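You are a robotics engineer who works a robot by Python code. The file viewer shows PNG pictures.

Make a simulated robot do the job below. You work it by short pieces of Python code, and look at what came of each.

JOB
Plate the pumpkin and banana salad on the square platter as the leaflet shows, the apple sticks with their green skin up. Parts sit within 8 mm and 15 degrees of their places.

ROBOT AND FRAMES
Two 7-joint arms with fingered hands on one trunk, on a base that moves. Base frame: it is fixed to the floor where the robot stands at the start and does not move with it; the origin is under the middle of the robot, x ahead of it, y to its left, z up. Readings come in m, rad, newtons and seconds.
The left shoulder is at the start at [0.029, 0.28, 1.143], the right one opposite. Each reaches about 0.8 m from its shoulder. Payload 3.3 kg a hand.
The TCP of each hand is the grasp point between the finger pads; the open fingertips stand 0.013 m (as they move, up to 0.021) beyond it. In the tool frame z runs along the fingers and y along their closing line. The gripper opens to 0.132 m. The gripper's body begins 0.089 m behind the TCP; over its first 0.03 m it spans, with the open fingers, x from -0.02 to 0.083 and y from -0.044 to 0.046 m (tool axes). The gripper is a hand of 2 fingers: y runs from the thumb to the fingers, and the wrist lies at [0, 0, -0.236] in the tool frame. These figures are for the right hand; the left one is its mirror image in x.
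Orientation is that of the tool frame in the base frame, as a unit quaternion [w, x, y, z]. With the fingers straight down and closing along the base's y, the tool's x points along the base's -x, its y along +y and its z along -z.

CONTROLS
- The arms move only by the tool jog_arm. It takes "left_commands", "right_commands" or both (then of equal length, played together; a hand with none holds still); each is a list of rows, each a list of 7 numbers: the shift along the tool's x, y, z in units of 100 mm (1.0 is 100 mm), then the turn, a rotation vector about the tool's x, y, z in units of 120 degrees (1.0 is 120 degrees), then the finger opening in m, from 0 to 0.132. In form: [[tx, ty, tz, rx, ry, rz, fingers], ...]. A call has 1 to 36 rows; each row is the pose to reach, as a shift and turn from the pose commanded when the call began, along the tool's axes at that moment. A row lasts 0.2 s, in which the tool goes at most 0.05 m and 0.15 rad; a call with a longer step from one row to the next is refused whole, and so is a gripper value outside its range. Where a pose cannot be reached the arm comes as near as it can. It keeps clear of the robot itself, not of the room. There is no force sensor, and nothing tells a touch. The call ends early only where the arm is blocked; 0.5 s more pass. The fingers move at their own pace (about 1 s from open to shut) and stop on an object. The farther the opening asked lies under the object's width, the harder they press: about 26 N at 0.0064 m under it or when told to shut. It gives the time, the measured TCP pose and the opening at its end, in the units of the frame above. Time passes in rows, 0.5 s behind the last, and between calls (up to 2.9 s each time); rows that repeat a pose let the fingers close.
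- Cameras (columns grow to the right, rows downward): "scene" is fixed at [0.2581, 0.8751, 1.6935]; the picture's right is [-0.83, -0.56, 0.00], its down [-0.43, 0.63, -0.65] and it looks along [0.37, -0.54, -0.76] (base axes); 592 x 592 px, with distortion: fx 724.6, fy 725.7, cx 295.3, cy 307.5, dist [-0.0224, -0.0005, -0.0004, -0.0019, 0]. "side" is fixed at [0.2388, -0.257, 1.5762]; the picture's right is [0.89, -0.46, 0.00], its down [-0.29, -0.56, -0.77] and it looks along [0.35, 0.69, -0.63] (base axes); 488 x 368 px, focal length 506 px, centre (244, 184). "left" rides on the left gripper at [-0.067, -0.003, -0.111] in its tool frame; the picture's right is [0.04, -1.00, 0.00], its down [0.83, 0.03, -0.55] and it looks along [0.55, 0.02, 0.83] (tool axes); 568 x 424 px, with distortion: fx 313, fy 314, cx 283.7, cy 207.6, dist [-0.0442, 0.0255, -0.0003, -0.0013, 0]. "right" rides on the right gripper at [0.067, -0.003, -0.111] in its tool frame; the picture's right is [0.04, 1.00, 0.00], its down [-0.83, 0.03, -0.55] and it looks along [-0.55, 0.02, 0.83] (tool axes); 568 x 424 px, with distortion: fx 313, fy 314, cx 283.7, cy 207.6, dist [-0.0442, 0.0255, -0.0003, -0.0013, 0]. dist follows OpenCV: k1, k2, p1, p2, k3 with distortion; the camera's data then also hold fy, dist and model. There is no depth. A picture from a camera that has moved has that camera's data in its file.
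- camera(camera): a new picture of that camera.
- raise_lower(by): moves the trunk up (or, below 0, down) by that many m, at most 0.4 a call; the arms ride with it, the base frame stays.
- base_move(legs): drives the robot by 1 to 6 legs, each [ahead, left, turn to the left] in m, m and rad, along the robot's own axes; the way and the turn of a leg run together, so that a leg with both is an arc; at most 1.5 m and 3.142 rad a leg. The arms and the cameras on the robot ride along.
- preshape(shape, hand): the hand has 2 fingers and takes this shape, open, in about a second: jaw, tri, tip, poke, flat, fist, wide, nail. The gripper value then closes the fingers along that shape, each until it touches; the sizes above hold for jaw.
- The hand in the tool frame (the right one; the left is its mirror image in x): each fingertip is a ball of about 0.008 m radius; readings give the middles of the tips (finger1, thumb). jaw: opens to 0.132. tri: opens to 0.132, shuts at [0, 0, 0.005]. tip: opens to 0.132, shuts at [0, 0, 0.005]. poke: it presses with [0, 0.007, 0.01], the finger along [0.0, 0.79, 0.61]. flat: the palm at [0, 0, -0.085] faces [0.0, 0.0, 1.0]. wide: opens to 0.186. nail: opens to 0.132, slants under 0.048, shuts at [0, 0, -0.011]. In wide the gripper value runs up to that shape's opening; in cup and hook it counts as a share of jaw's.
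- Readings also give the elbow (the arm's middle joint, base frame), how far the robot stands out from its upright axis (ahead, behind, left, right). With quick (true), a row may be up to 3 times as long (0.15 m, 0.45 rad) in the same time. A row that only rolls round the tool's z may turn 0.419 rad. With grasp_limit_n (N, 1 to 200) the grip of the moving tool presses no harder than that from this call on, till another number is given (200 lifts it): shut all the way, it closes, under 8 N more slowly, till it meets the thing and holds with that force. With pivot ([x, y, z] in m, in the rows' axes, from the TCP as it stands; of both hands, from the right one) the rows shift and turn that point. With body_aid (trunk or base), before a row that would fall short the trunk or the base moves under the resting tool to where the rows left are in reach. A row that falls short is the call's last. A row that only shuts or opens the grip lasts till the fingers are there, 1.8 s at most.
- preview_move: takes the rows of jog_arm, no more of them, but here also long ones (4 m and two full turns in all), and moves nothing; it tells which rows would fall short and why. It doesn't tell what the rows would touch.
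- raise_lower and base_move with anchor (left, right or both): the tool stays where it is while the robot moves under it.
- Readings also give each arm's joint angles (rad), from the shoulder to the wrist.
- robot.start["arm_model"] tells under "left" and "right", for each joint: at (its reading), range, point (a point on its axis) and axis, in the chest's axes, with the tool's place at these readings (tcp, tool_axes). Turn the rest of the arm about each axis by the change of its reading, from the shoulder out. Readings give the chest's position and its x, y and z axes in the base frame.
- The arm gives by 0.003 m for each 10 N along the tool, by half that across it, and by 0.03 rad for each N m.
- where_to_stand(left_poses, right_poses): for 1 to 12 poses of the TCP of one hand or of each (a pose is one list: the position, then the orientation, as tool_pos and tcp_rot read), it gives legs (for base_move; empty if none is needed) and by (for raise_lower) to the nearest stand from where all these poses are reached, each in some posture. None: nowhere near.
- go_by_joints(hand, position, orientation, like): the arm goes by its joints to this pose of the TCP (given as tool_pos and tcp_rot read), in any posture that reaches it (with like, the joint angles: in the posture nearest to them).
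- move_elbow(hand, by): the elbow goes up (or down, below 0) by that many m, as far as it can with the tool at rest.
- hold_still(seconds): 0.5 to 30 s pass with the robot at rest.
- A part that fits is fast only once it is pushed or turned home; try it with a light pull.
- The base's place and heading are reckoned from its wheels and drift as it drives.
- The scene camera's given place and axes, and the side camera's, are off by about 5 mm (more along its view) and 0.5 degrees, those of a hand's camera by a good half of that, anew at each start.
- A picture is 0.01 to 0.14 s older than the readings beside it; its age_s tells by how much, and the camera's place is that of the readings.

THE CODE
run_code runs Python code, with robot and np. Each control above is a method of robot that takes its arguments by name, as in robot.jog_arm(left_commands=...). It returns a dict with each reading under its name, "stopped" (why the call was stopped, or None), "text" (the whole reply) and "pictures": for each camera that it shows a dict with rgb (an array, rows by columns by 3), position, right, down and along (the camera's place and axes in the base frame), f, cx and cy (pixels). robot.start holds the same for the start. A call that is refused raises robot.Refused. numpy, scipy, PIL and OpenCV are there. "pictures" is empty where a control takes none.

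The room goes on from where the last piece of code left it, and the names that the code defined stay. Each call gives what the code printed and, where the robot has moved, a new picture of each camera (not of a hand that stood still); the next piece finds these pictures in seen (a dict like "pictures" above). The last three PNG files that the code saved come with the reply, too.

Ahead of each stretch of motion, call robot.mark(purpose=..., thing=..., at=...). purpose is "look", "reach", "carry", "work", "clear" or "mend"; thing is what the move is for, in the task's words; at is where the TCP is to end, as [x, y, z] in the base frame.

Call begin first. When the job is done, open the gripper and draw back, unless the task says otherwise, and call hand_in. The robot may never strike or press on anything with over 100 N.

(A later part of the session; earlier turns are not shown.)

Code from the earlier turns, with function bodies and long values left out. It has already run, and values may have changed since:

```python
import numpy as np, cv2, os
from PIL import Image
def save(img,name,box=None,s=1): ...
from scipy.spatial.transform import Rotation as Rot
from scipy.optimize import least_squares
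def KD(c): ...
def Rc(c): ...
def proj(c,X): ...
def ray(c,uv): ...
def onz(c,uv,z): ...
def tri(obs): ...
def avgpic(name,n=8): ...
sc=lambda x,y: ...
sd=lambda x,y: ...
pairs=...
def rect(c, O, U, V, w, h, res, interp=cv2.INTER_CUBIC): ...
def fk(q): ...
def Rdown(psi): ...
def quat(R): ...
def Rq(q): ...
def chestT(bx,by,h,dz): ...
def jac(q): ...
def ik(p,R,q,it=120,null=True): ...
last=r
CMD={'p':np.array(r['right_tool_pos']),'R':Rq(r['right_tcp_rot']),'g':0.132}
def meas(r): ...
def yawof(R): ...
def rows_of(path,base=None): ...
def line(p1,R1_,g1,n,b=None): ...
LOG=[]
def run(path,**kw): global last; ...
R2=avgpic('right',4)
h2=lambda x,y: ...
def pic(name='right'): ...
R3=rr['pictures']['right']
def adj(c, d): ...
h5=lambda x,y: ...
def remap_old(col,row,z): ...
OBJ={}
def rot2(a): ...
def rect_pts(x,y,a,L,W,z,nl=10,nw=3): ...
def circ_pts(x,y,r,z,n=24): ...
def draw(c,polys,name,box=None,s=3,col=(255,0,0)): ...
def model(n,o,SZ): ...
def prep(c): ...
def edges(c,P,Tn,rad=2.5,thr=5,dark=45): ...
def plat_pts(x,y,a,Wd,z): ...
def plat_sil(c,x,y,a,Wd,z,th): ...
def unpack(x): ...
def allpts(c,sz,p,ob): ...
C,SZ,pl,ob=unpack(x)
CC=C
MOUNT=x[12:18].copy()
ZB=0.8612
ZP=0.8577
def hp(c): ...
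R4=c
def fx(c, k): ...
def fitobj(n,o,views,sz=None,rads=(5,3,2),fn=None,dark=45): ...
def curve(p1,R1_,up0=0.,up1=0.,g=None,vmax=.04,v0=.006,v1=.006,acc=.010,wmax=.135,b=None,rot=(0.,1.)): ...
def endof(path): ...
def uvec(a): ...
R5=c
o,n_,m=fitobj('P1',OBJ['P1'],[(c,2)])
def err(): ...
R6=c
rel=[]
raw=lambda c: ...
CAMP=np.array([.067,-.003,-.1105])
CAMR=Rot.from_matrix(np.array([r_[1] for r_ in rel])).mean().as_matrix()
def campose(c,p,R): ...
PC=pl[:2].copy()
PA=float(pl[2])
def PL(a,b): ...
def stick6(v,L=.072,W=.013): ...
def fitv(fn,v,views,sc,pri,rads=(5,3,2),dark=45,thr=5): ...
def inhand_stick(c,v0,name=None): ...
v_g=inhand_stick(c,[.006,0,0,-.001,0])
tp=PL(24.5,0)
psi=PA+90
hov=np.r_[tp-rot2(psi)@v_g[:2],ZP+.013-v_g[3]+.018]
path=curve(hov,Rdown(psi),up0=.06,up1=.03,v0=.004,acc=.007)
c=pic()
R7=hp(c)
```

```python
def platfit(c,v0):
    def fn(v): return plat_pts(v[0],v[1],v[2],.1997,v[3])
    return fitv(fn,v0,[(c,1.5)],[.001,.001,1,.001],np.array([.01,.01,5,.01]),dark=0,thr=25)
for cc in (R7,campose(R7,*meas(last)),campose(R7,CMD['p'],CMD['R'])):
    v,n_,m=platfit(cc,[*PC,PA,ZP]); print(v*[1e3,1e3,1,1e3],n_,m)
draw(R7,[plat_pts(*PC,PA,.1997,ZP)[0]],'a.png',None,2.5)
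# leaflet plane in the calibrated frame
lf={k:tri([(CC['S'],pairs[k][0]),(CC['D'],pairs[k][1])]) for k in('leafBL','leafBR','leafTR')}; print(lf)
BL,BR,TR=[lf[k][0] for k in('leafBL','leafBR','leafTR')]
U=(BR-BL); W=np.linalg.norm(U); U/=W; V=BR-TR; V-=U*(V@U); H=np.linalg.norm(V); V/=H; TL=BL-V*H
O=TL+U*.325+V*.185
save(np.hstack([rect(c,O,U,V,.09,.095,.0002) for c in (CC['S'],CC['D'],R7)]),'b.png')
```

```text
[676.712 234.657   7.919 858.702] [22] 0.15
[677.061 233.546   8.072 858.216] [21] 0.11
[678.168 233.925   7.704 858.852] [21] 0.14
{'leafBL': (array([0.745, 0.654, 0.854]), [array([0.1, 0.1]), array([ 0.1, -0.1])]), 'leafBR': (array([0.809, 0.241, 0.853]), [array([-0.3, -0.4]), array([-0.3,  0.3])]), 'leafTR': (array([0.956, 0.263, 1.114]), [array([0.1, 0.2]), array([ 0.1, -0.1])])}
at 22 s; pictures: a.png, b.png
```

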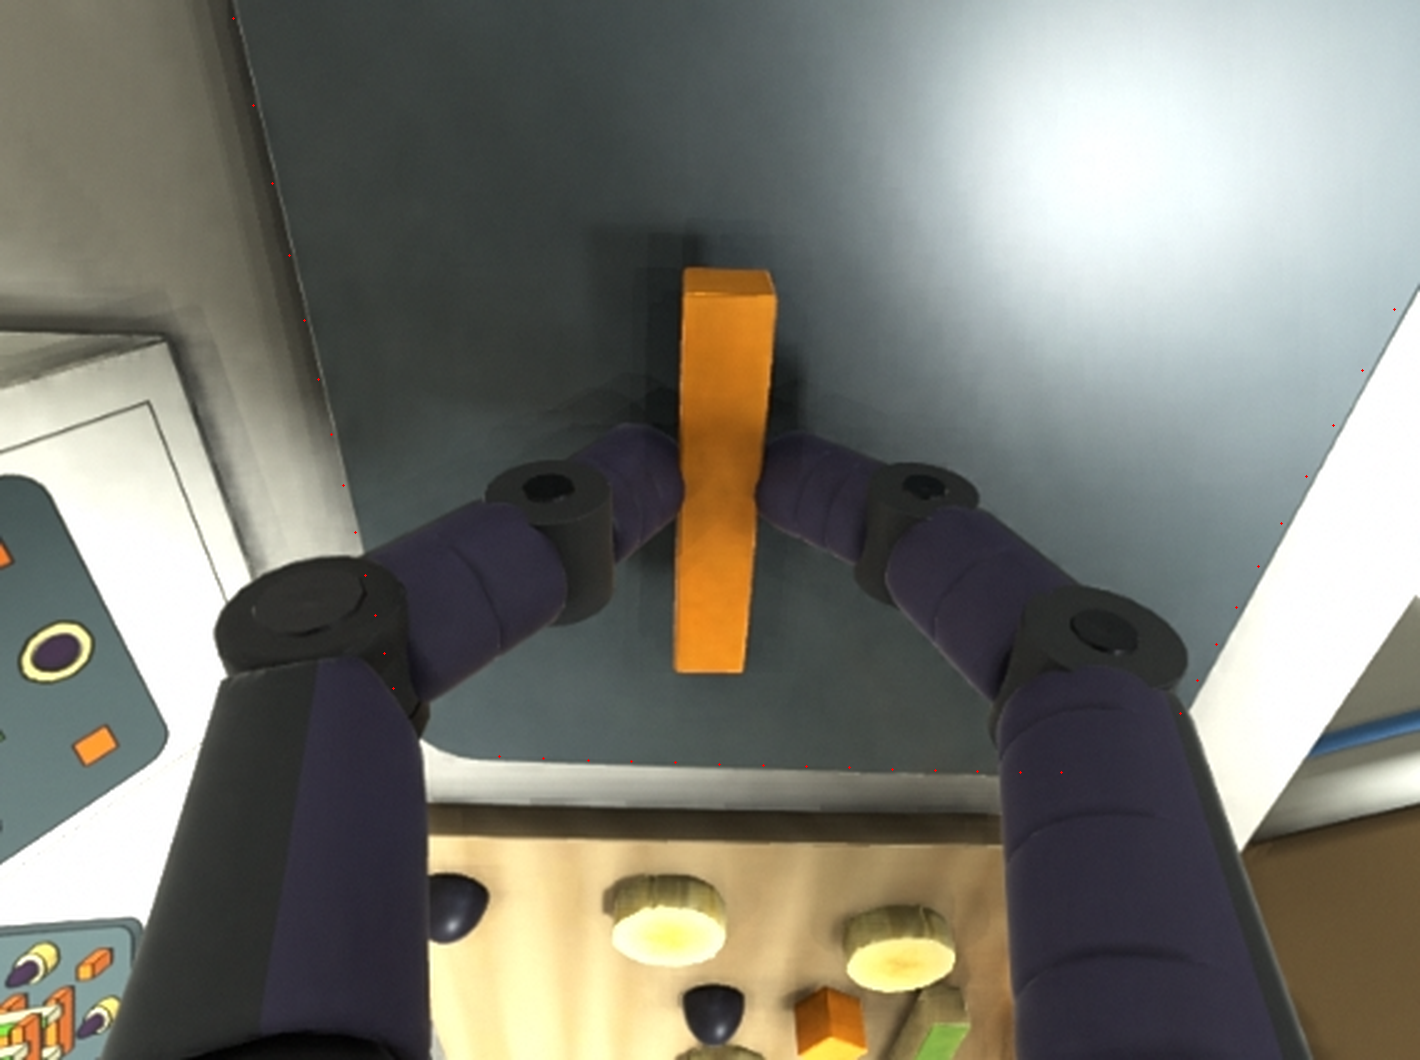

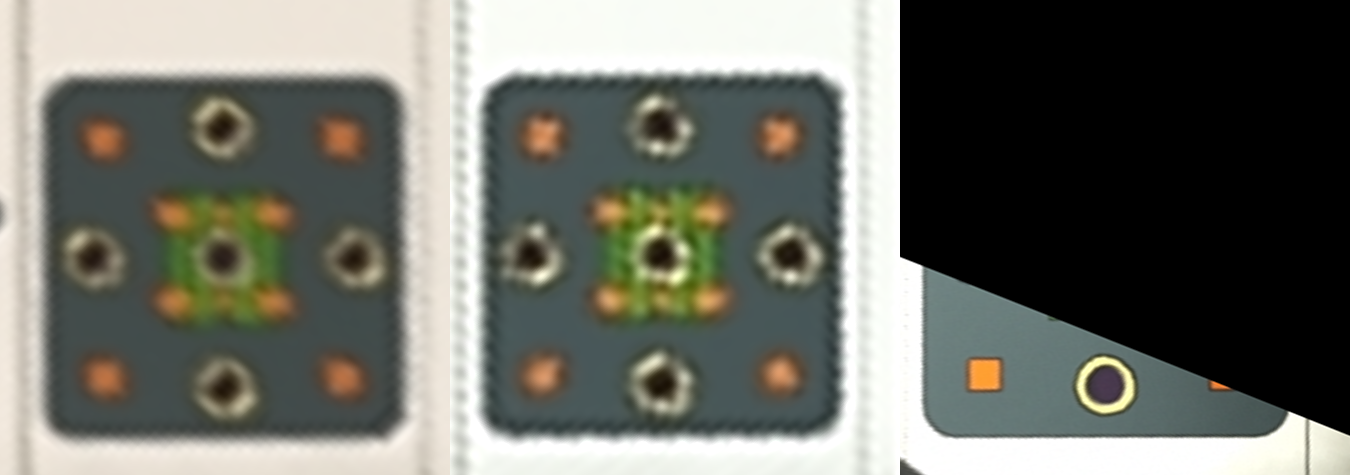

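```python
PC=np.array([.6777,.2342]); PA=7.9; ZP=.8582
psi=PA+90; tgt=np.r_[PL(24.5,0)-rot2(psi)@v_g[:2],.8722]
def down(tgt,R=None,g=None): return curve(tgt,CMD['R'] if R is None else R,g=g,vmax=.009,v0=.005,v1=.003,acc=.004)
robot.mark(purpose="carry",thing="pumpkin stick",at=tgt.tolist())
r=run(down(tgt+[.0005,0,-.0003],Rdown(psi-.3)))
c=pic(); v=inhand_stick(c,v_g); save(c['rgb'],'a.png',(140,60,430,330),3)
robot.mark(purpose="clear",thing="pumpkin stick",at=tgt.tolist())
r=run([(CMD['p'],CMD['R'],0.028)])
c=pic(); save(c['rgb'],'b.png',(140,60,430,330),3)
```

```text
t 23.2 stopped None pos [0.7024, 0.2321, 0.8743] err mm [-0.9 -0.4  2.4] rot err deg [ 0.08  0.09 -0.06] gap 0.0119 tips [[0.0003, 0.0132, 0.0055], [0.0004, -0.0135, 0.0046]]
   q [1.365, 1.452, -2.133, 1.548, -0.801, -0.007, -0.998] elbow [0.5748, 0.1636, 1.3233] chest [0.193, 0.583, 1.3475]
in hand x,y,yaw,ztop,pitch [ 4.6  0.2  0.1 -1.2 -0.4] [15] 0.12
t 24.5 stopped None pos [0.7028, 0.2316, 0.8736] err mm [-0.5 -0.9  1.7] rot err deg [ 0.    0.   -0.06] gap 0.0352 tips [[0.0004, 0.0241, 0.0035], [-0.0003, -0.0247, 0.0045]]
   q [1.365, 1.454, -2.133, 1.548, -0.799, -0.007, -0.998] elbow [0.5748, 0.1636, 1.3233] chest [0.1932, 0.5831, 1.3474]
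at 24 s; pictures: scene, right, side, a.png, b.png
```

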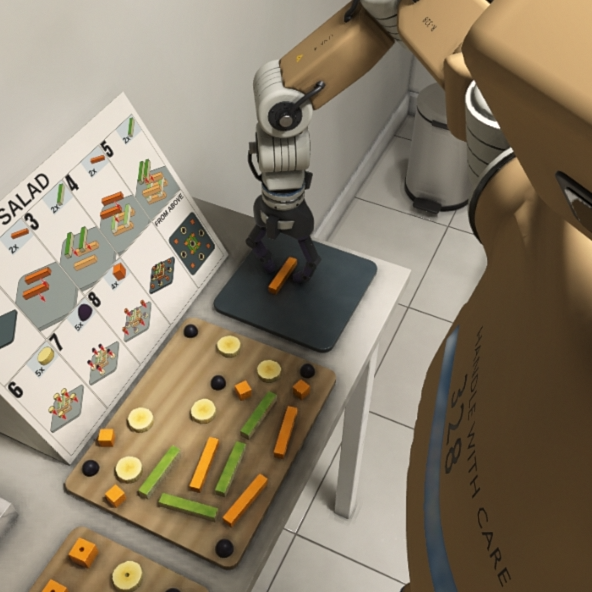

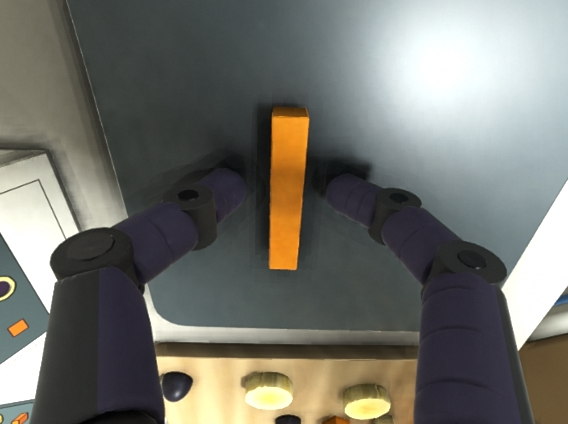

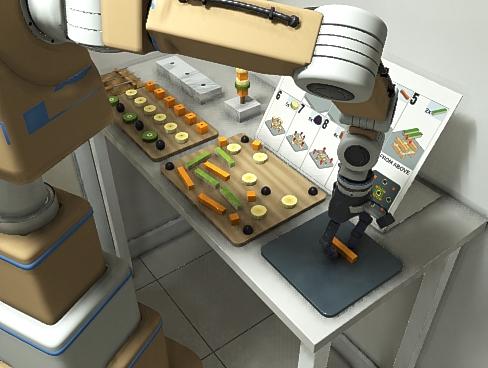

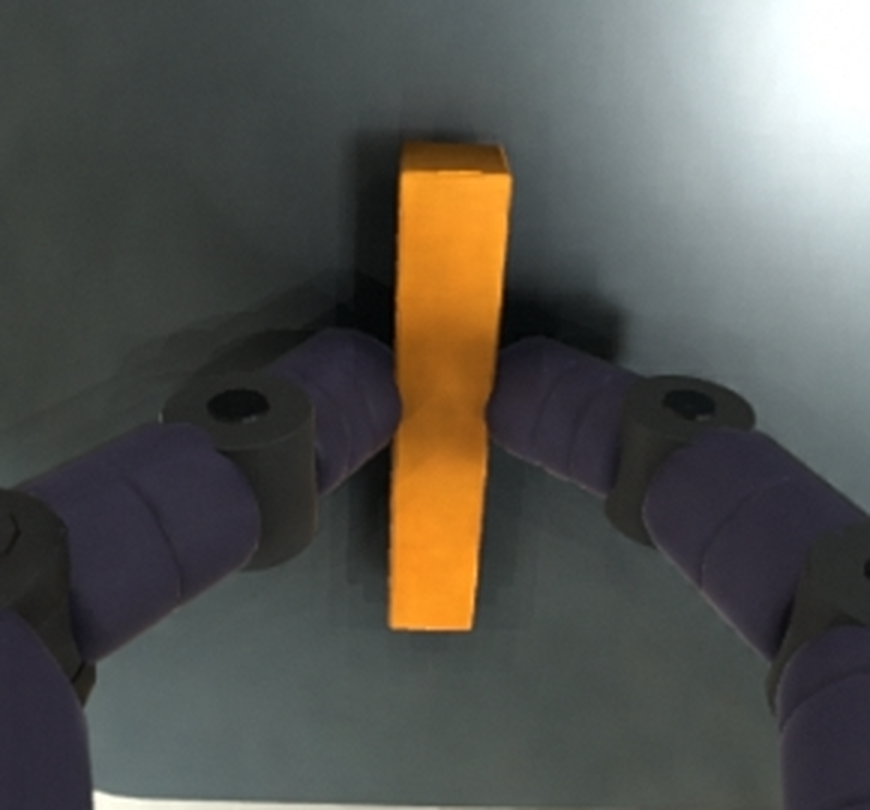

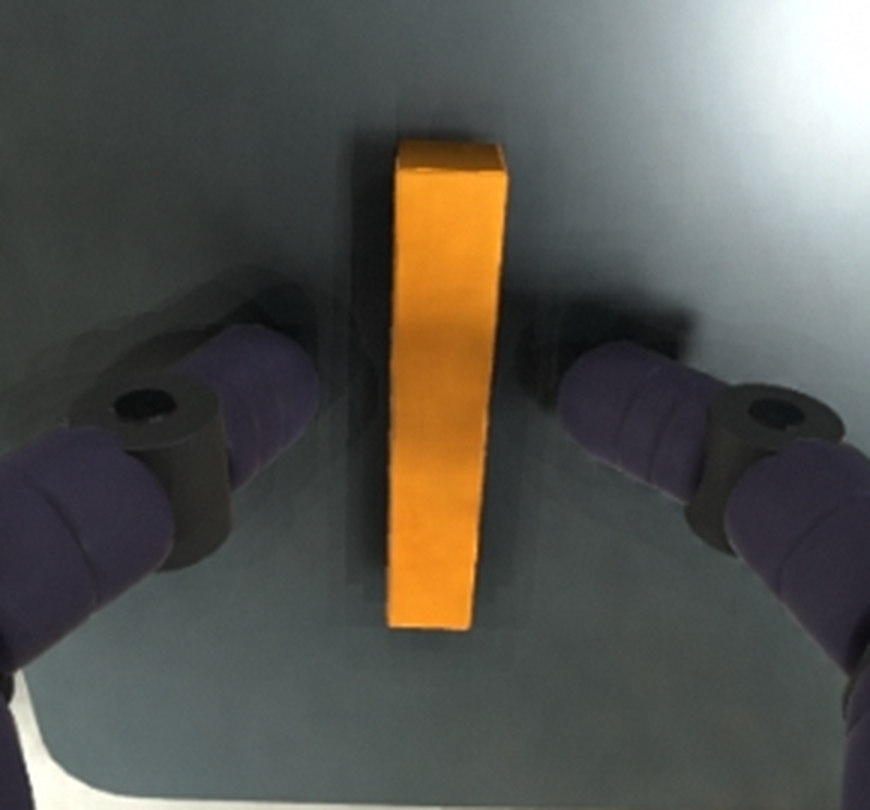

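```python
def tohover(xy,psi,g,thing,z=.903,up0=.06,up1=.03,purpose="reach",zend=.875,**kw):
    path=curve(np.r_[xy,z],Rdown(psi),up0=up0,up1=up1,g=g,v0=.006,acc=.009,**kw)
    path=[(p,R,CMD['g'] if i<2 else g) for i,(p,R,_) in enumerate(path)]
    pv=robot.preview_move(right_commands=rows_of(path))
    assert 'every row is in reach' in pv['text'],pv['text']
    robot.mark(purpose=purpose,thing=thing,at=[float(xy[0]),float(xy[1]),zend])
    return run(path)
def view(c=None):
    c=c or pic(); p,R=meas(last); pm=(p+CMD['p'])/2
    return campose(c,pm,R),pm,R
def look(n,name='a.png',box=(110,0,460,280),s=3.6,o0=None):
    c,pm,R=view(); o,n_,m=fitobj(n,OBJ[n] if o0 is None else o0,[(c,2)])
    print(n,'seen',(o*[1e3,1e3,1]).round(1),'map',(OBJ[n]*[1e3,1e3,1]).round(1),n_,m,'rel. to tcp (fwd,left)',(rot2(-yawof(R))@(o[:2]-pm[:2])*1e3).round(1))
    draw(c,[model(n,o,SZ)[0]],name,box,s); return o,pm
r=tohover(OBJ['P4'][:2],OBJ['P4'][2],0.024,"pumpkin stick")
o,pm=look('P4')
PLACED={}
def check(n,o,ztop,name='b.png',views=None):
    S=fx(pic('scene'),'S'); D=fx(pic('side'),'D'); sz=dict(SZ); sz.update(zs=ztop,zb=ztop,zc=ztop)
    vs=[(dict(S=S,D=D)[k],.6) for k in (views or 'SD')]
    o2,n_,m=fitobj(n,o,vs,sz,dark=0); PLACED[n]=np.r_[o2,ztop]
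    print(n,'on platter (a,b mm, yaw)',(rot2(-PA)@(o2[:2]-PC)*1e3).round(1),round(o2[2]-PA,1),n_,m)
    polys=[model(k,v[:3],dict(sz,zs=v[3],zb=v[3],zc=v[3]))[0] for k,v in PLACED.items() if k[0]!='g']
    draw(S,polys,'t1.png',(210,200,385,355),4.5); draw(D,polys,'t2.png',(255,185,410,325),5)
    a,b=Image.open('t1.png'),Image.open('t2.png'); im=Image.new('RGB',(a.width+b.width,max(a.height,b.height))); im.paste(a,(0,0)); im.paste(b,(a.width,0)); im.save(name); os.remove('t1.png'); os.remove('t2.png')
check('P1',[*PL(24.5,0),PA+90],ZP+.013)
```

```text
t 27.3 stopped None pos [0.5379, 0.4662, 0.9025] err mm [-1.1  0.5 -0.5] rot err deg [-0.16 -0.03 -0.23] gap 0.0254 tips [[-0.0003, 0.02, 0.0052], [0.0005, -0.0209, 0.0045]]
   q [1.386, 0.833, -2.066, 2.288, -1.147, -0.506, 0.07] elbow [0.6507, 0.3193, 1.2907] chest [0.1945, 0.5845, 1.3406]
P4 seen [539.5 465.2 110.2] map [539.  465.7 109.9] [18] 0.16866565819907753 rel. to tcp (fwd,left) [-1.  -0.7]
P1 on platter (a,b mm, yaw) [26.   0.6] 89.3 [13, 26] 0.2168016620700819
at 27 s; pictures: scene, right, side, a.png, b.png
```

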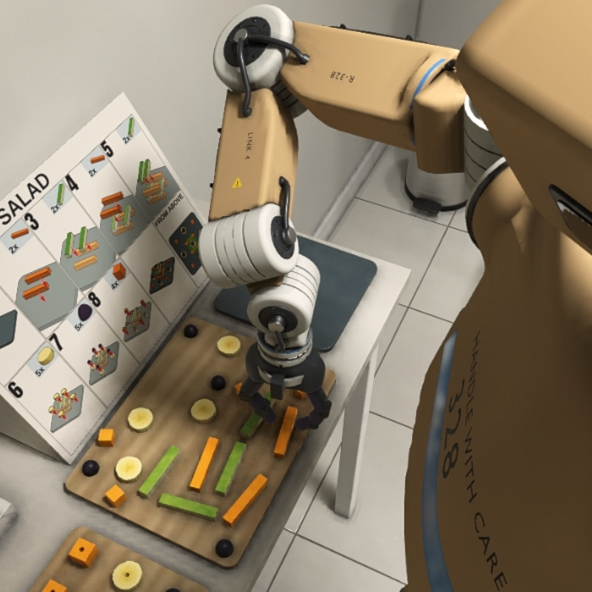

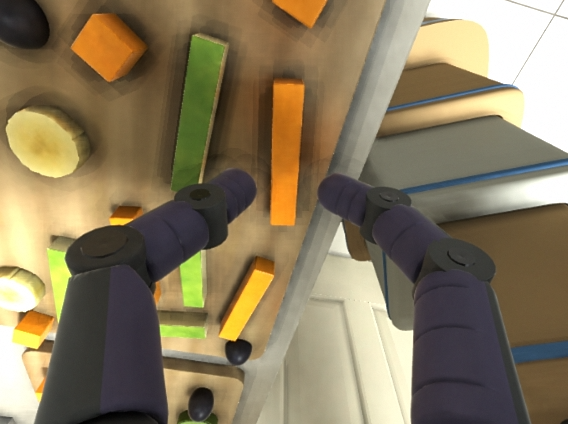

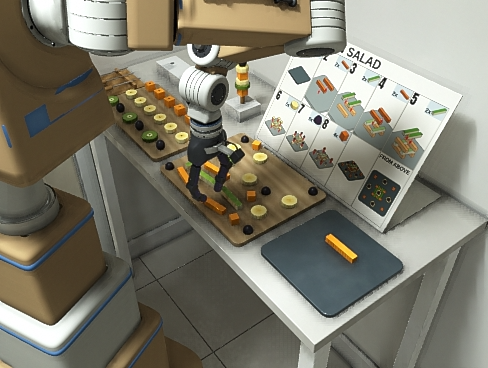

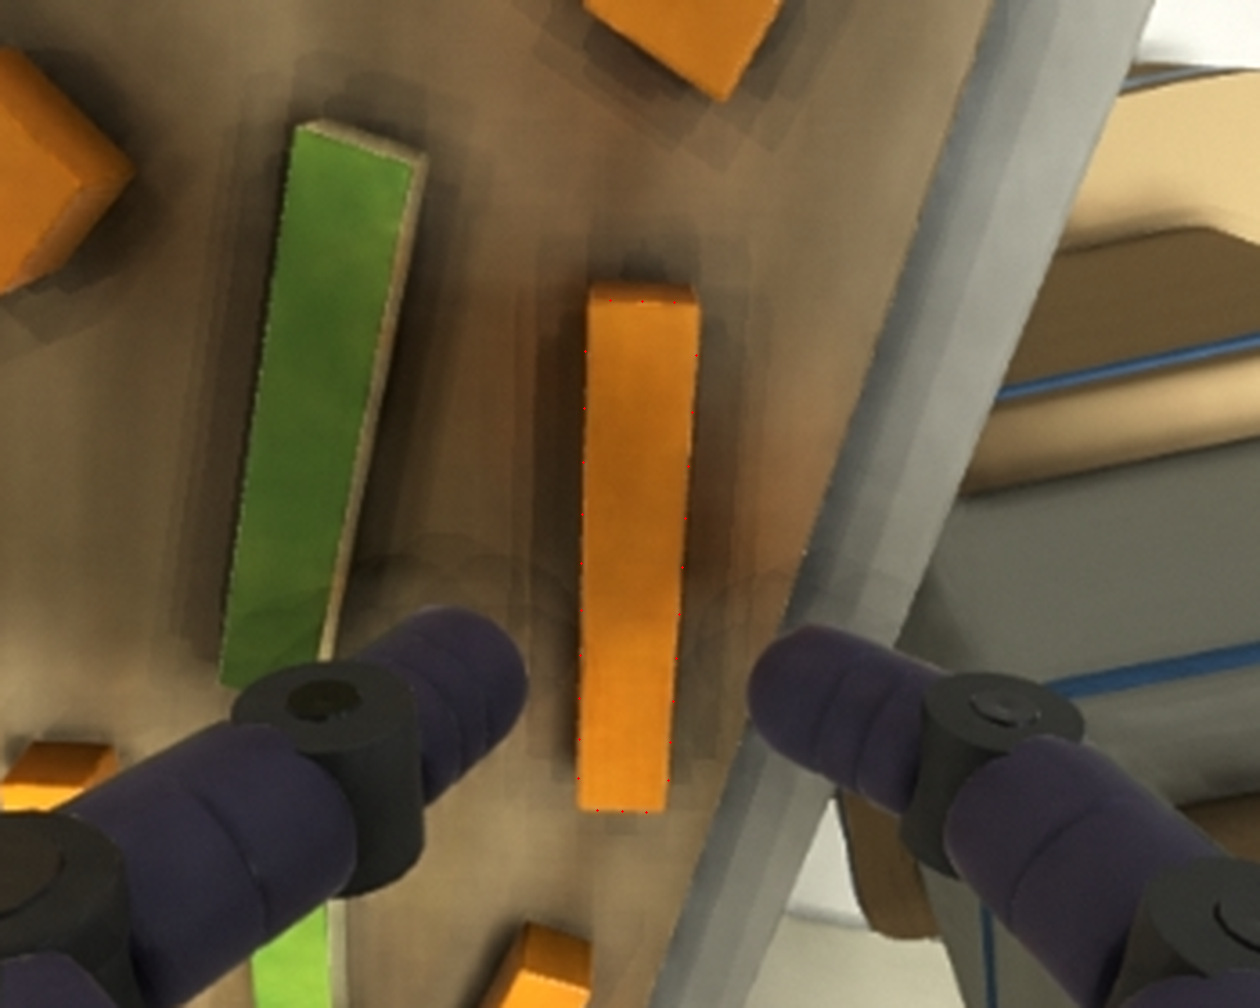

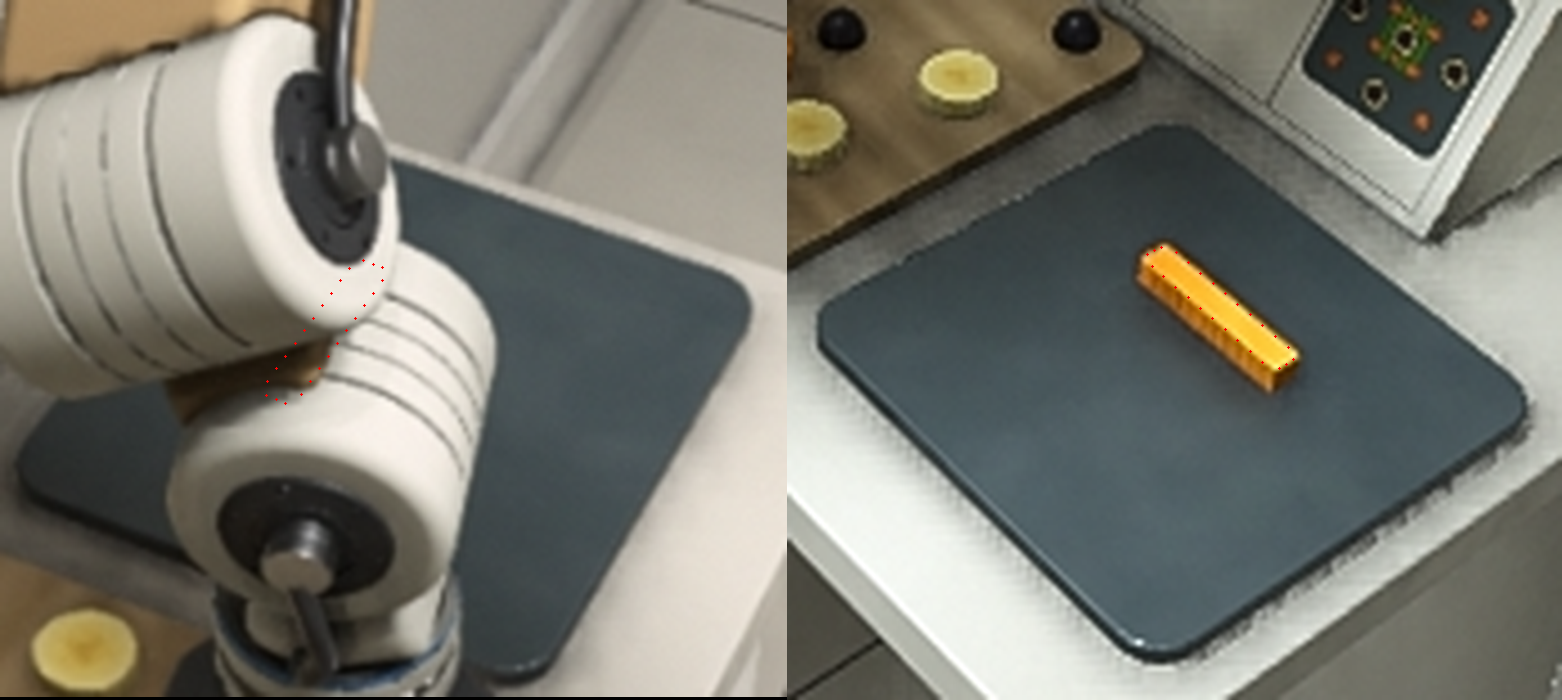

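```python
def grab(xy,psi,thing,z=.8738,nclose=4,limit=5):
    robot.mark(purpose="reach",thing=thing,at=[float(xy[0]),float(xy[1]),z+.001])
    path=down(np.r_[xy,z],Rdown(psi)); path+=[(path[-1][0],path[-1][1],0.0)]*nclose
    return run(path,grasp_limit_n=limit)
def stickin(c=None,name=None,v0=(0,0,0,-.0012)):
    c=c or pic(); ct=campose(c,np.zeros(3),Rdown(0))
    v,n_,m=fitv(stick6,[*v0,0],[(ct,2)],[.001,.001,1,.001,1],np.array([.02,.02,20,.004,.3]),dark=0,thr=8)
    print('in hand x,y,yaw,ztop,pitch',(v*[1e3,1e3,1,1e3,1]).round(1),n_,m)
    if name: draw(ct,[stick6(v)[0]],name,(140,50,430,320),3.2)
    return v
def carry(xy,psi,ztcp,thing,lift=.018,up0=.06,up1=.03,**kw):
    path=curve(np.r_[xy,ztcp+lift],Rdown(psi),up0=up0,up1=up1,v0=.004,acc=.007,**kw)
    pv=robot.preview_move(right_commands=rows_of(path))
    assert 'every row is in reach' in pv['text'],pv['text']
    robot.mark(purpose="carry",thing=thing,at=[float(xy[0]),float(xy[1]),float(ztcp)])
    return run(path)
r=grab(o[:2]+[.0007,0],o[2],"pumpkin stick"); zg=CMD['p'][2]
vg=stickin(name='a.png')
assert .009<r['right_finger_gap']<.0145
psi=PA+90-vg[2]; xy=PL(-24.5,0)-rot2(psi)@vg[:2]; zt=zg+ZP-ZB
r=carry(xy,psi,zt,"pumpkin stick")
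v=stickin(name='b.png',v0=vg[:4])
```

```text
t 29.7 stopped None pos [0.5404, 0.4672, 0.8767] err mm [0.2 2.  2.9] rot err deg [ 0.03 -0.16 -0.53] gap 0.0121 tips [[0.0001, 0.0129, 0.0041], [0.0002, -0.012, 0.0045]]
   q [1.3, 0.827, -2.072, 2.19, -1.066, -0.553, -0.042] elbow [0.6464, 0.3147, 1.2716] chest [0.1944, 0.5848, 1.3406]
in hand x,y,yaw,ztop,pitch [-0.2  0.7  0.4 -1.4 -0.1] [36] 0.18
t 32.7 stopped None pos [0.6517, 0.2307, 0.8888] err mm [-2.4 -0.4  0. ] rot err deg [-0.01  0.16 -0.25] gap 0.0123 tips [[0.0001, 0.0129, 0.0041], [0.0002, -0.012, 0.0045]]
   q [1.381, 1.628, -2.082, 1.817, -0.878, -0.148, -0.958] elbow [0.54, 0.129, 1.3266] chest [0.1954, 0.5821, 1.3409]
in hand x,y,yaw,ztop,pitch [-0.4  0.6  0.2 -1.1 -0. ] [36] 0.19
at 33 s; pictures: scene, right, side, a.png, b.png
```

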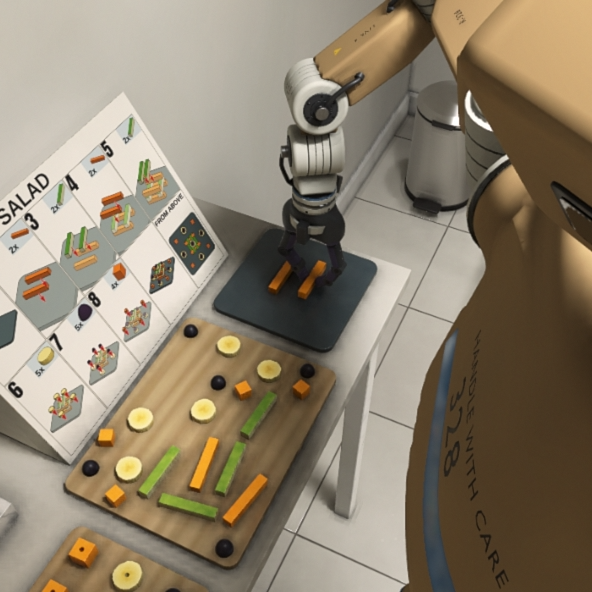

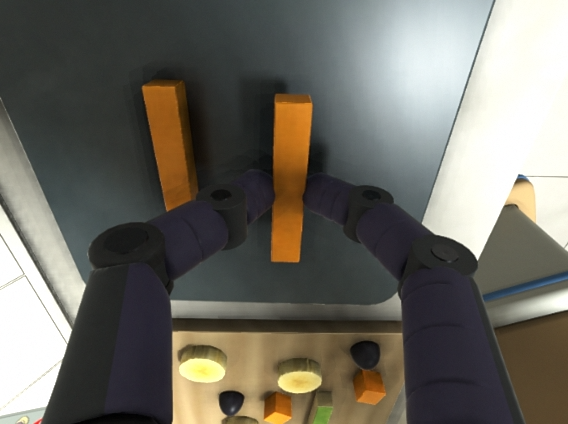

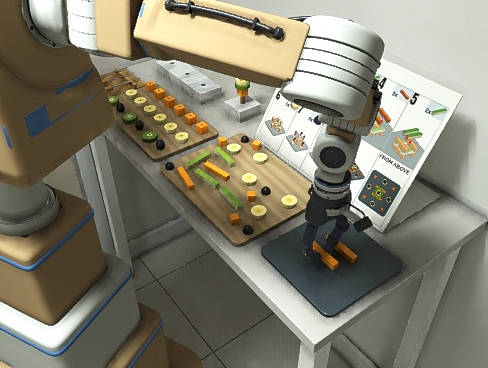

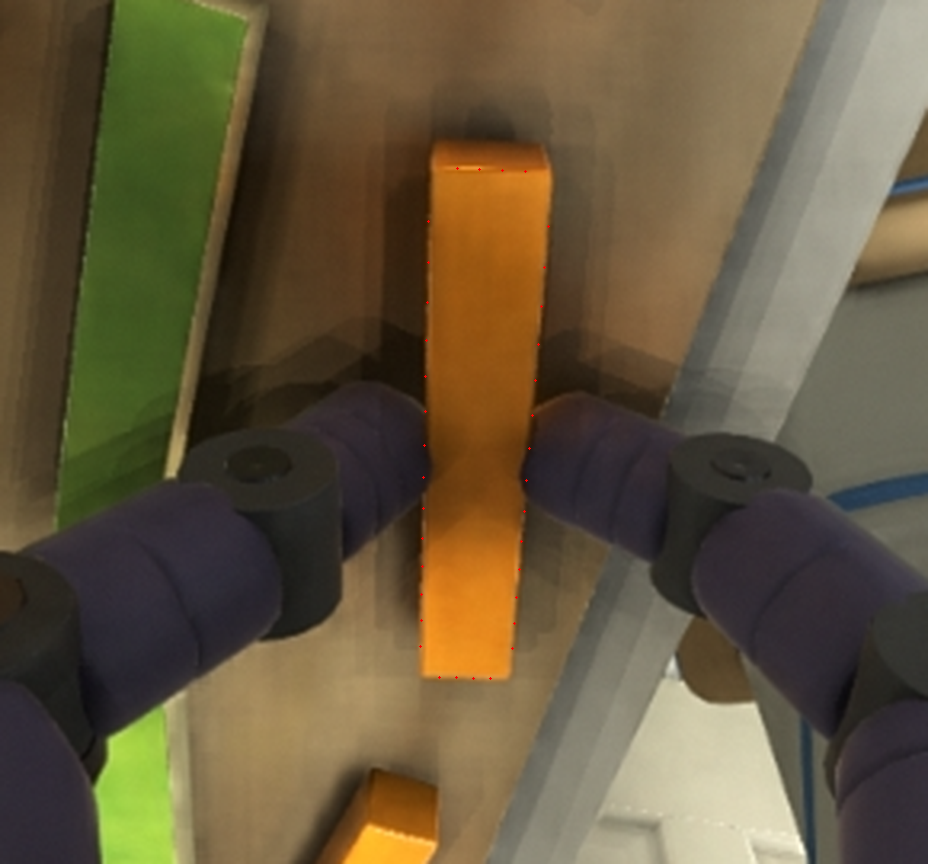

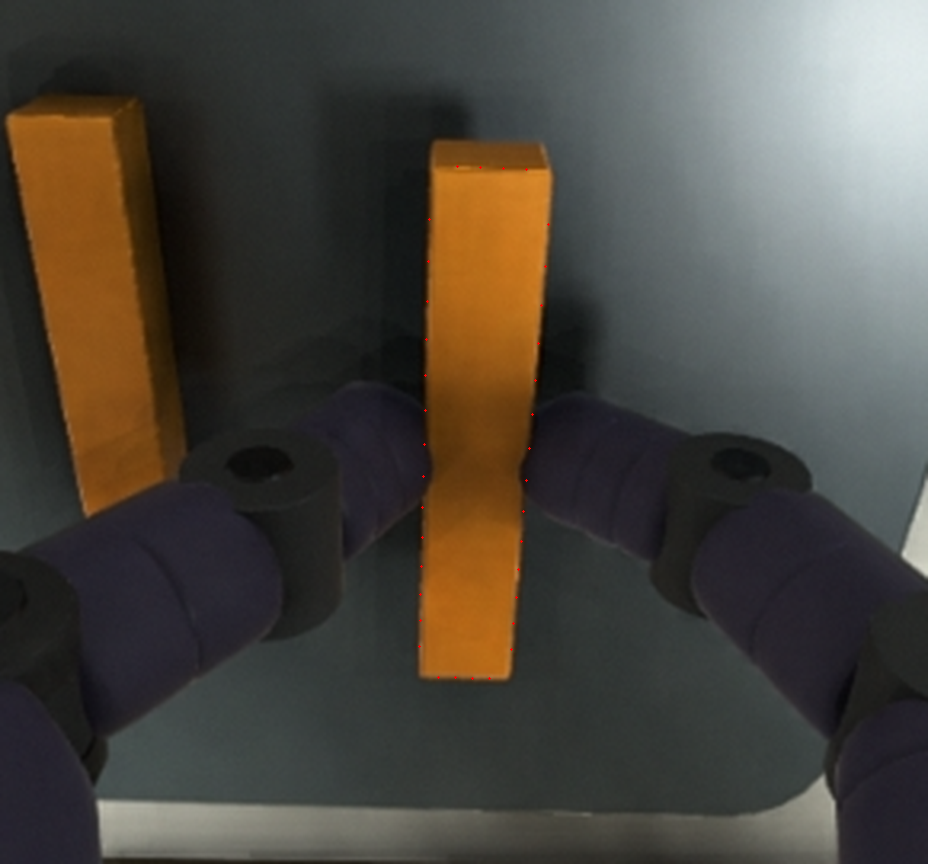

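```python
def place(xy,psi,z,g,thing,nopen=1):
    robot.mark(purpose="carry",thing=thing,at=[float(xy[0]),float(xy[1]),float(z)])
    run(down(np.r_[xy,z],Rdown(psi)))
    c1=pic()
    robot.mark(purpose="clear",thing=thing,at=[float(xy[0]),float(xy[1]),float(z)])
    run([(CMD['p'],CMD['R'],g)]*nopen)
    c2=pic(); save(np.hstack([c1['rgb'][50:320,140:430],c2['rgb'][50:320,140:430]]),'c.png',None,2.4)
    return c1,c2
c1,c2=place(xy+[.0005,0],psi,zt+.0005,0.024,"pumpkin stick")
r=tohover(OBJ['A4'][:2],OBJ['A4'][2],0.024,"apple stick",up0=.065)
o,pm=look('A4')
check('P4',[*PL(-24.5,0),PA+90],ZP+.013,views='D')
```

```text
t 33.7 stopped None pos [0.6536, 0.2302, 0.8728] err mm [-1.  -0.9  1.5] rot err deg [-0.08 -0.09 -0.25] gap 0.0122 tips [[0.0001, 0.0129, 0.0041], [0.0002, -0.012, 0.0045]]
   q [1.337, 1.581, -2.119, 1.772, -0.792, -0.141, -0.958] elbow [0.5483, 0.1331, 1.323] chest [0.1949, 0.5826, 1.341]
t 34.9 stopped None pos [0.6534, 0.2303, 0.8723] err mm [-1.2 -0.8  1. ] rot err deg [-0.   -0.   -0.25] gap 0.0252 tips [[-0.0003, 0.0179, 0.0036], [-0.0008, -0.0184, 0.0033]]
   q [1.337, 1.58, -2.121, 1.772, -0.792, -0.14, -0.956] elbow [0.5483, 0.1331, 1.323] chest [0.195, 0.5825, 1.341]
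t 37.6 stopped None pos [0.5833, 0.4635, 0.9035] err mm [ 0.4 -0.8  0.5] rot err deg [0.23 0.25 0.  ] gap 0.023 tips [[0.0004, 0.0197, 0.0047], [0.0004, -0.0211, 0.0053]]
   q [1.354, 0.941, -1.953, 2.143, -1.147, -0.405, 0.091] elbow [0.6453, 0.2914, 1.2907] chest [0.1947, 0.5847, 1.3429]
A4 seen [583.4 463.5  94.7] map [582.9 464.3  94.8] [24] 0.2646235282156015 rel. to tcp (fwd,left) [-0.4 -0.3]
P4 on platter (a,b mm, yaw) [-23.2   1.1] 89.7 [26] 0.1334555063419829
at 38 s; pictures: scene, right, side, c.png, a.png, b.png
```

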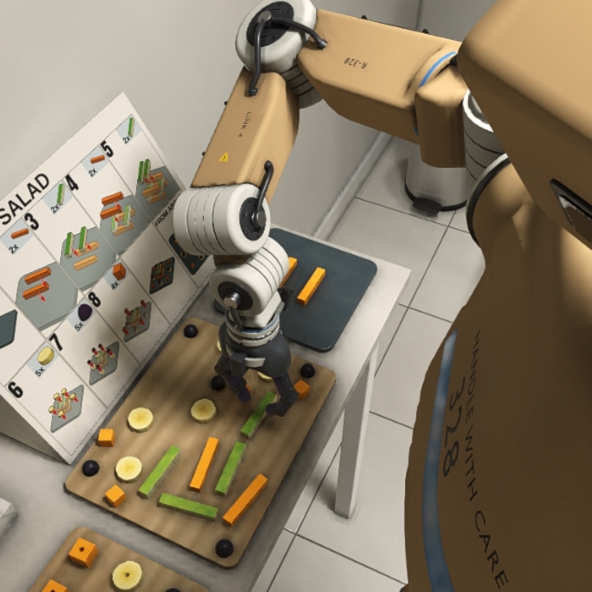

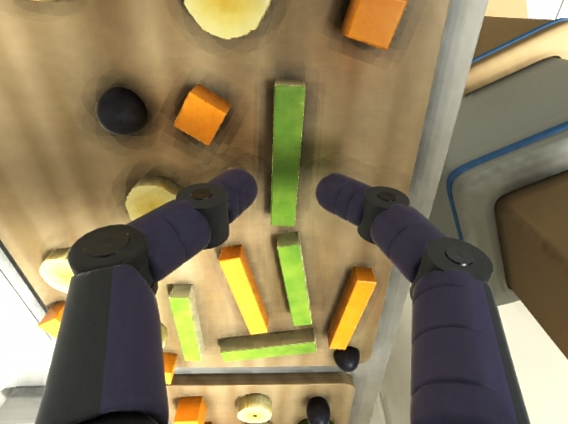

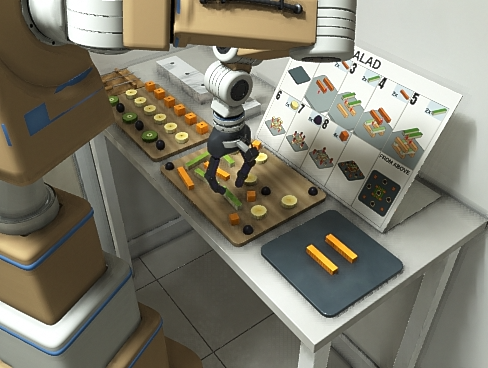

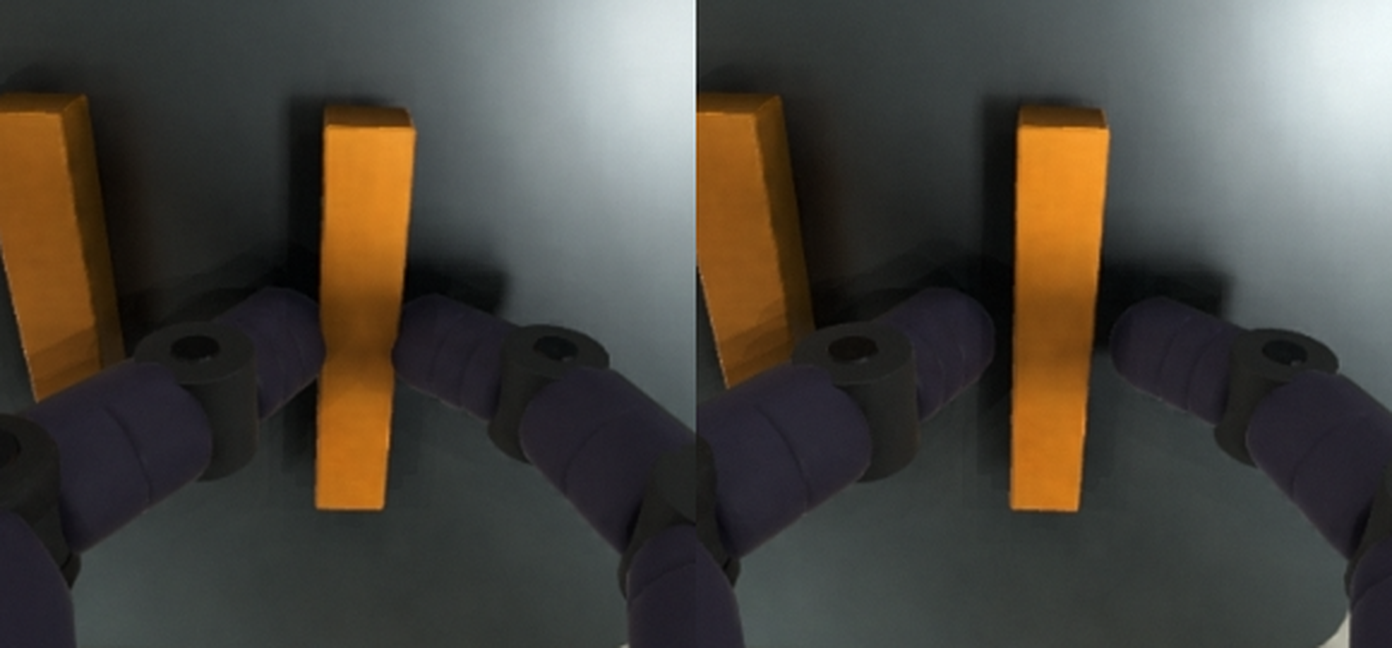

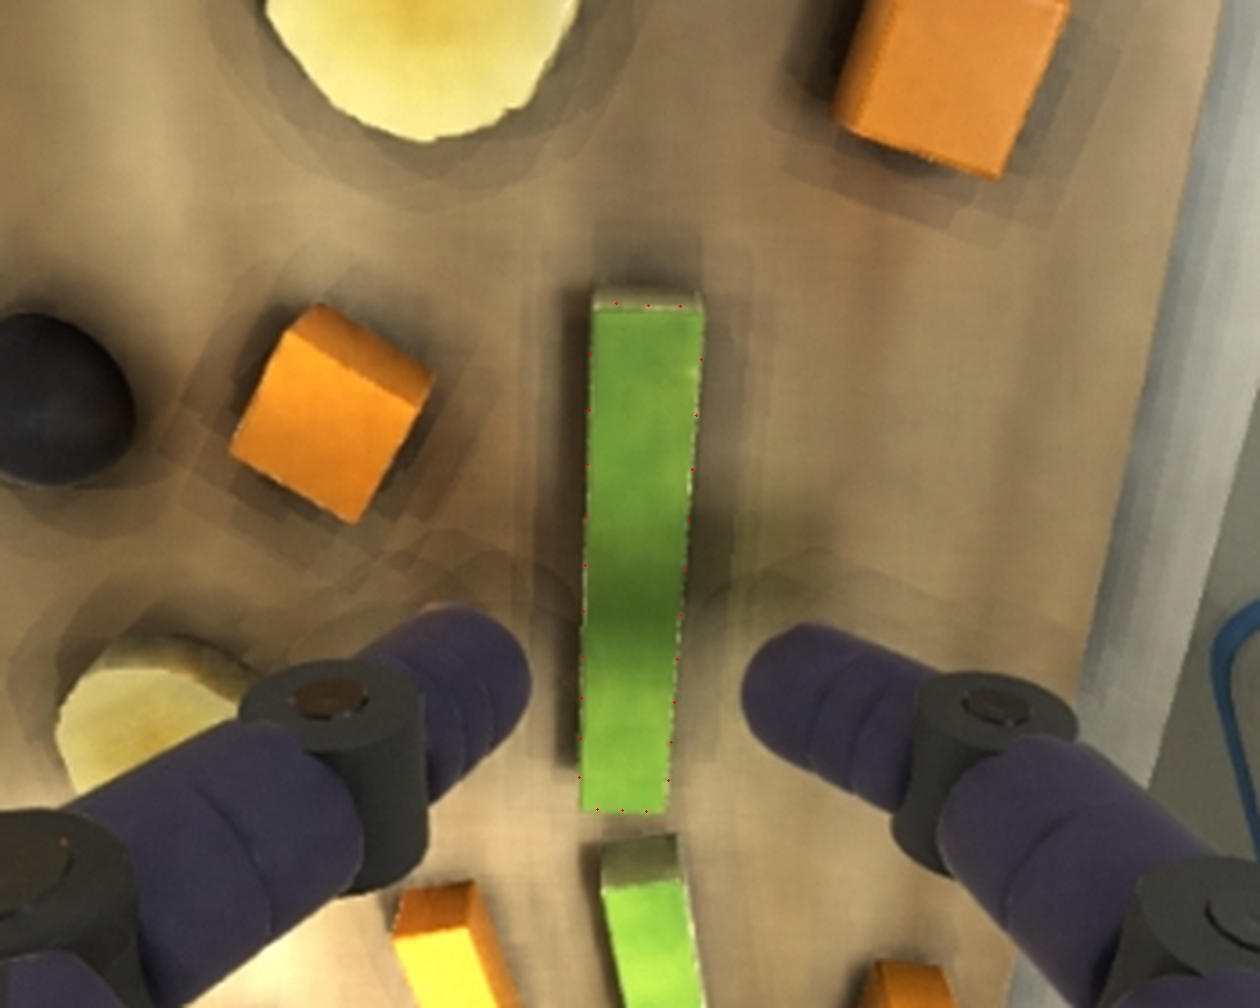

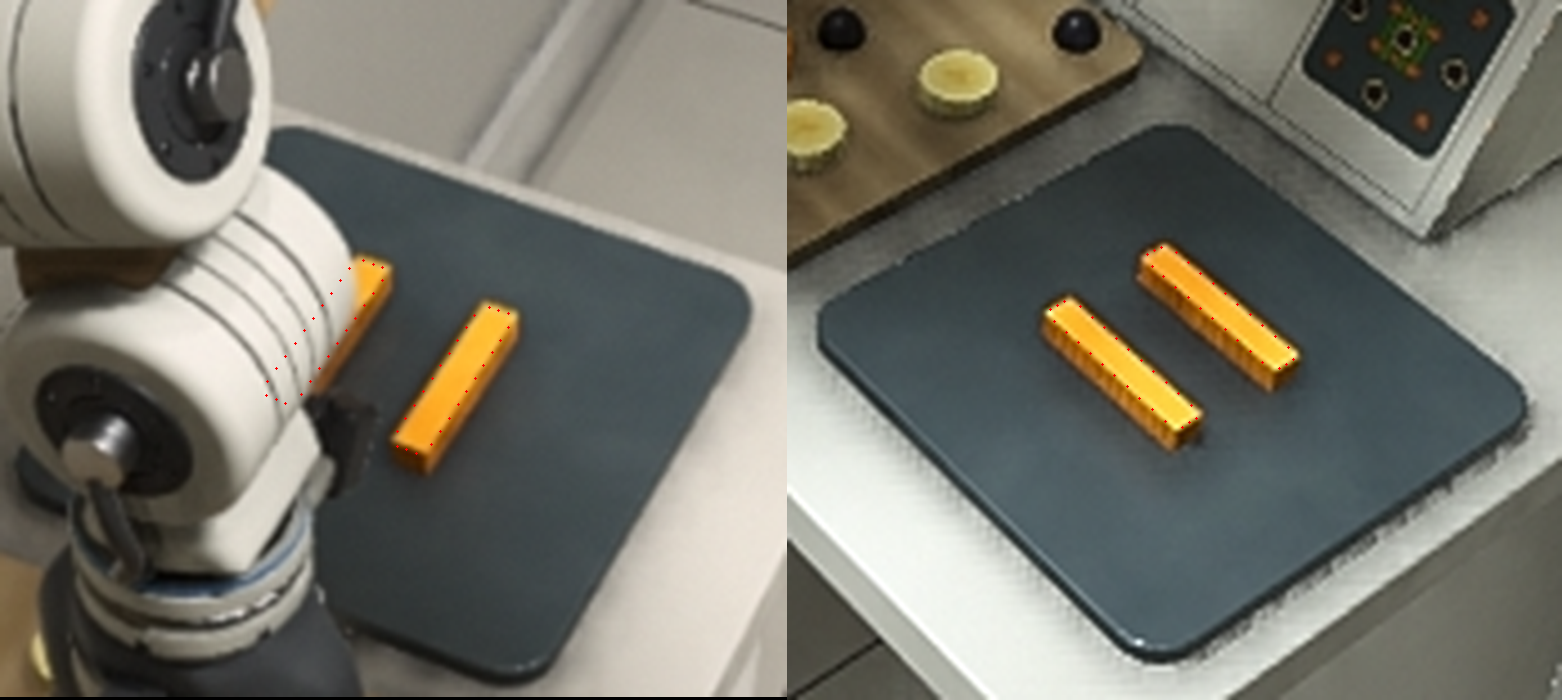

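```python
r=grab(o[:2]+[.0003,0],o[2],"apple stick"); zg=CMD['p'][2]
vg=stickin(name='a.png')
assert .009<r['right_finger_gap']<.0145
psi=PA-vg[2]; xy=PL(0.3,-24.5)-rot2(psi)@vg[:2]; zt=zg+ZP-ZB+.013
r=carry(xy,psi,zt,"apple stick",up0=.07)
v=stickin(name='b.png',v0=vg[:4])
c,pm,R=view()
for n in('P1','P4'):
    o2,n_,m=fitobj(n,PLACED[n][:3],[(c,2)],dict(SZ,zs=ZP+.013),dark=0); print(n,(rot2(-PA)@(o2[:2]-PC)*1e3).round(1),o2[2]-PA,n_,m)
save(c['rgb'],'c.png',None,2.5)
```

```text
t 39.9 stopped None pos [0.5827, 0.4641, 0.8761] err mm [-1.   0.6  2.3] rot err deg [ 0.09 -0.24 -0.32] gap 0.0108 tips [[0.0002, 0.0126, 0.0055], [0.0, -0.0141, 0.0053]]
   q [1.274, 0.92, -1.963, 2.058, -1.068, -0.452, 0.017] elbow [0.6414, 0.2923, 1.2752] chest [0.1946, 0.5851, 1.3429]
in hand x,y,yaw,ztop,pitch [ 0.7 -0.5  0.2 -1.9 -0. ] [36] 0.19
t 43.4 stopped None pos [0.6788, 0.2093, 0.9015] err mm [-1.8 -1.  -0.3] rot err deg [-0.12  0.11 -0.01] gap 0.0098 tips [[0.0002, 0.0126, 0.0055], [-0.0006, -0.0131, 0.0051]]
   q [1.312, 1.63, -1.948, 1.695, -0.934, -0.061, 0.515] elbow [0.5406, 0.1288, 1.3304] chest [0.1949, 0.5828, 1.3413]
in hand x,y,yaw,ztop,pitch [-3.1 -0.4  0.1  2.  -0.3] [36] 0.42
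P1 [26.6  3.8] 89.47538098357761 [8] 0.22529379716779896
P4 [-24.7  -0.2] 86.48221014214134 [22] 0.9997055762494592
at 43 s; pictures: scene, right, side, a.png, b.png, c.png
```

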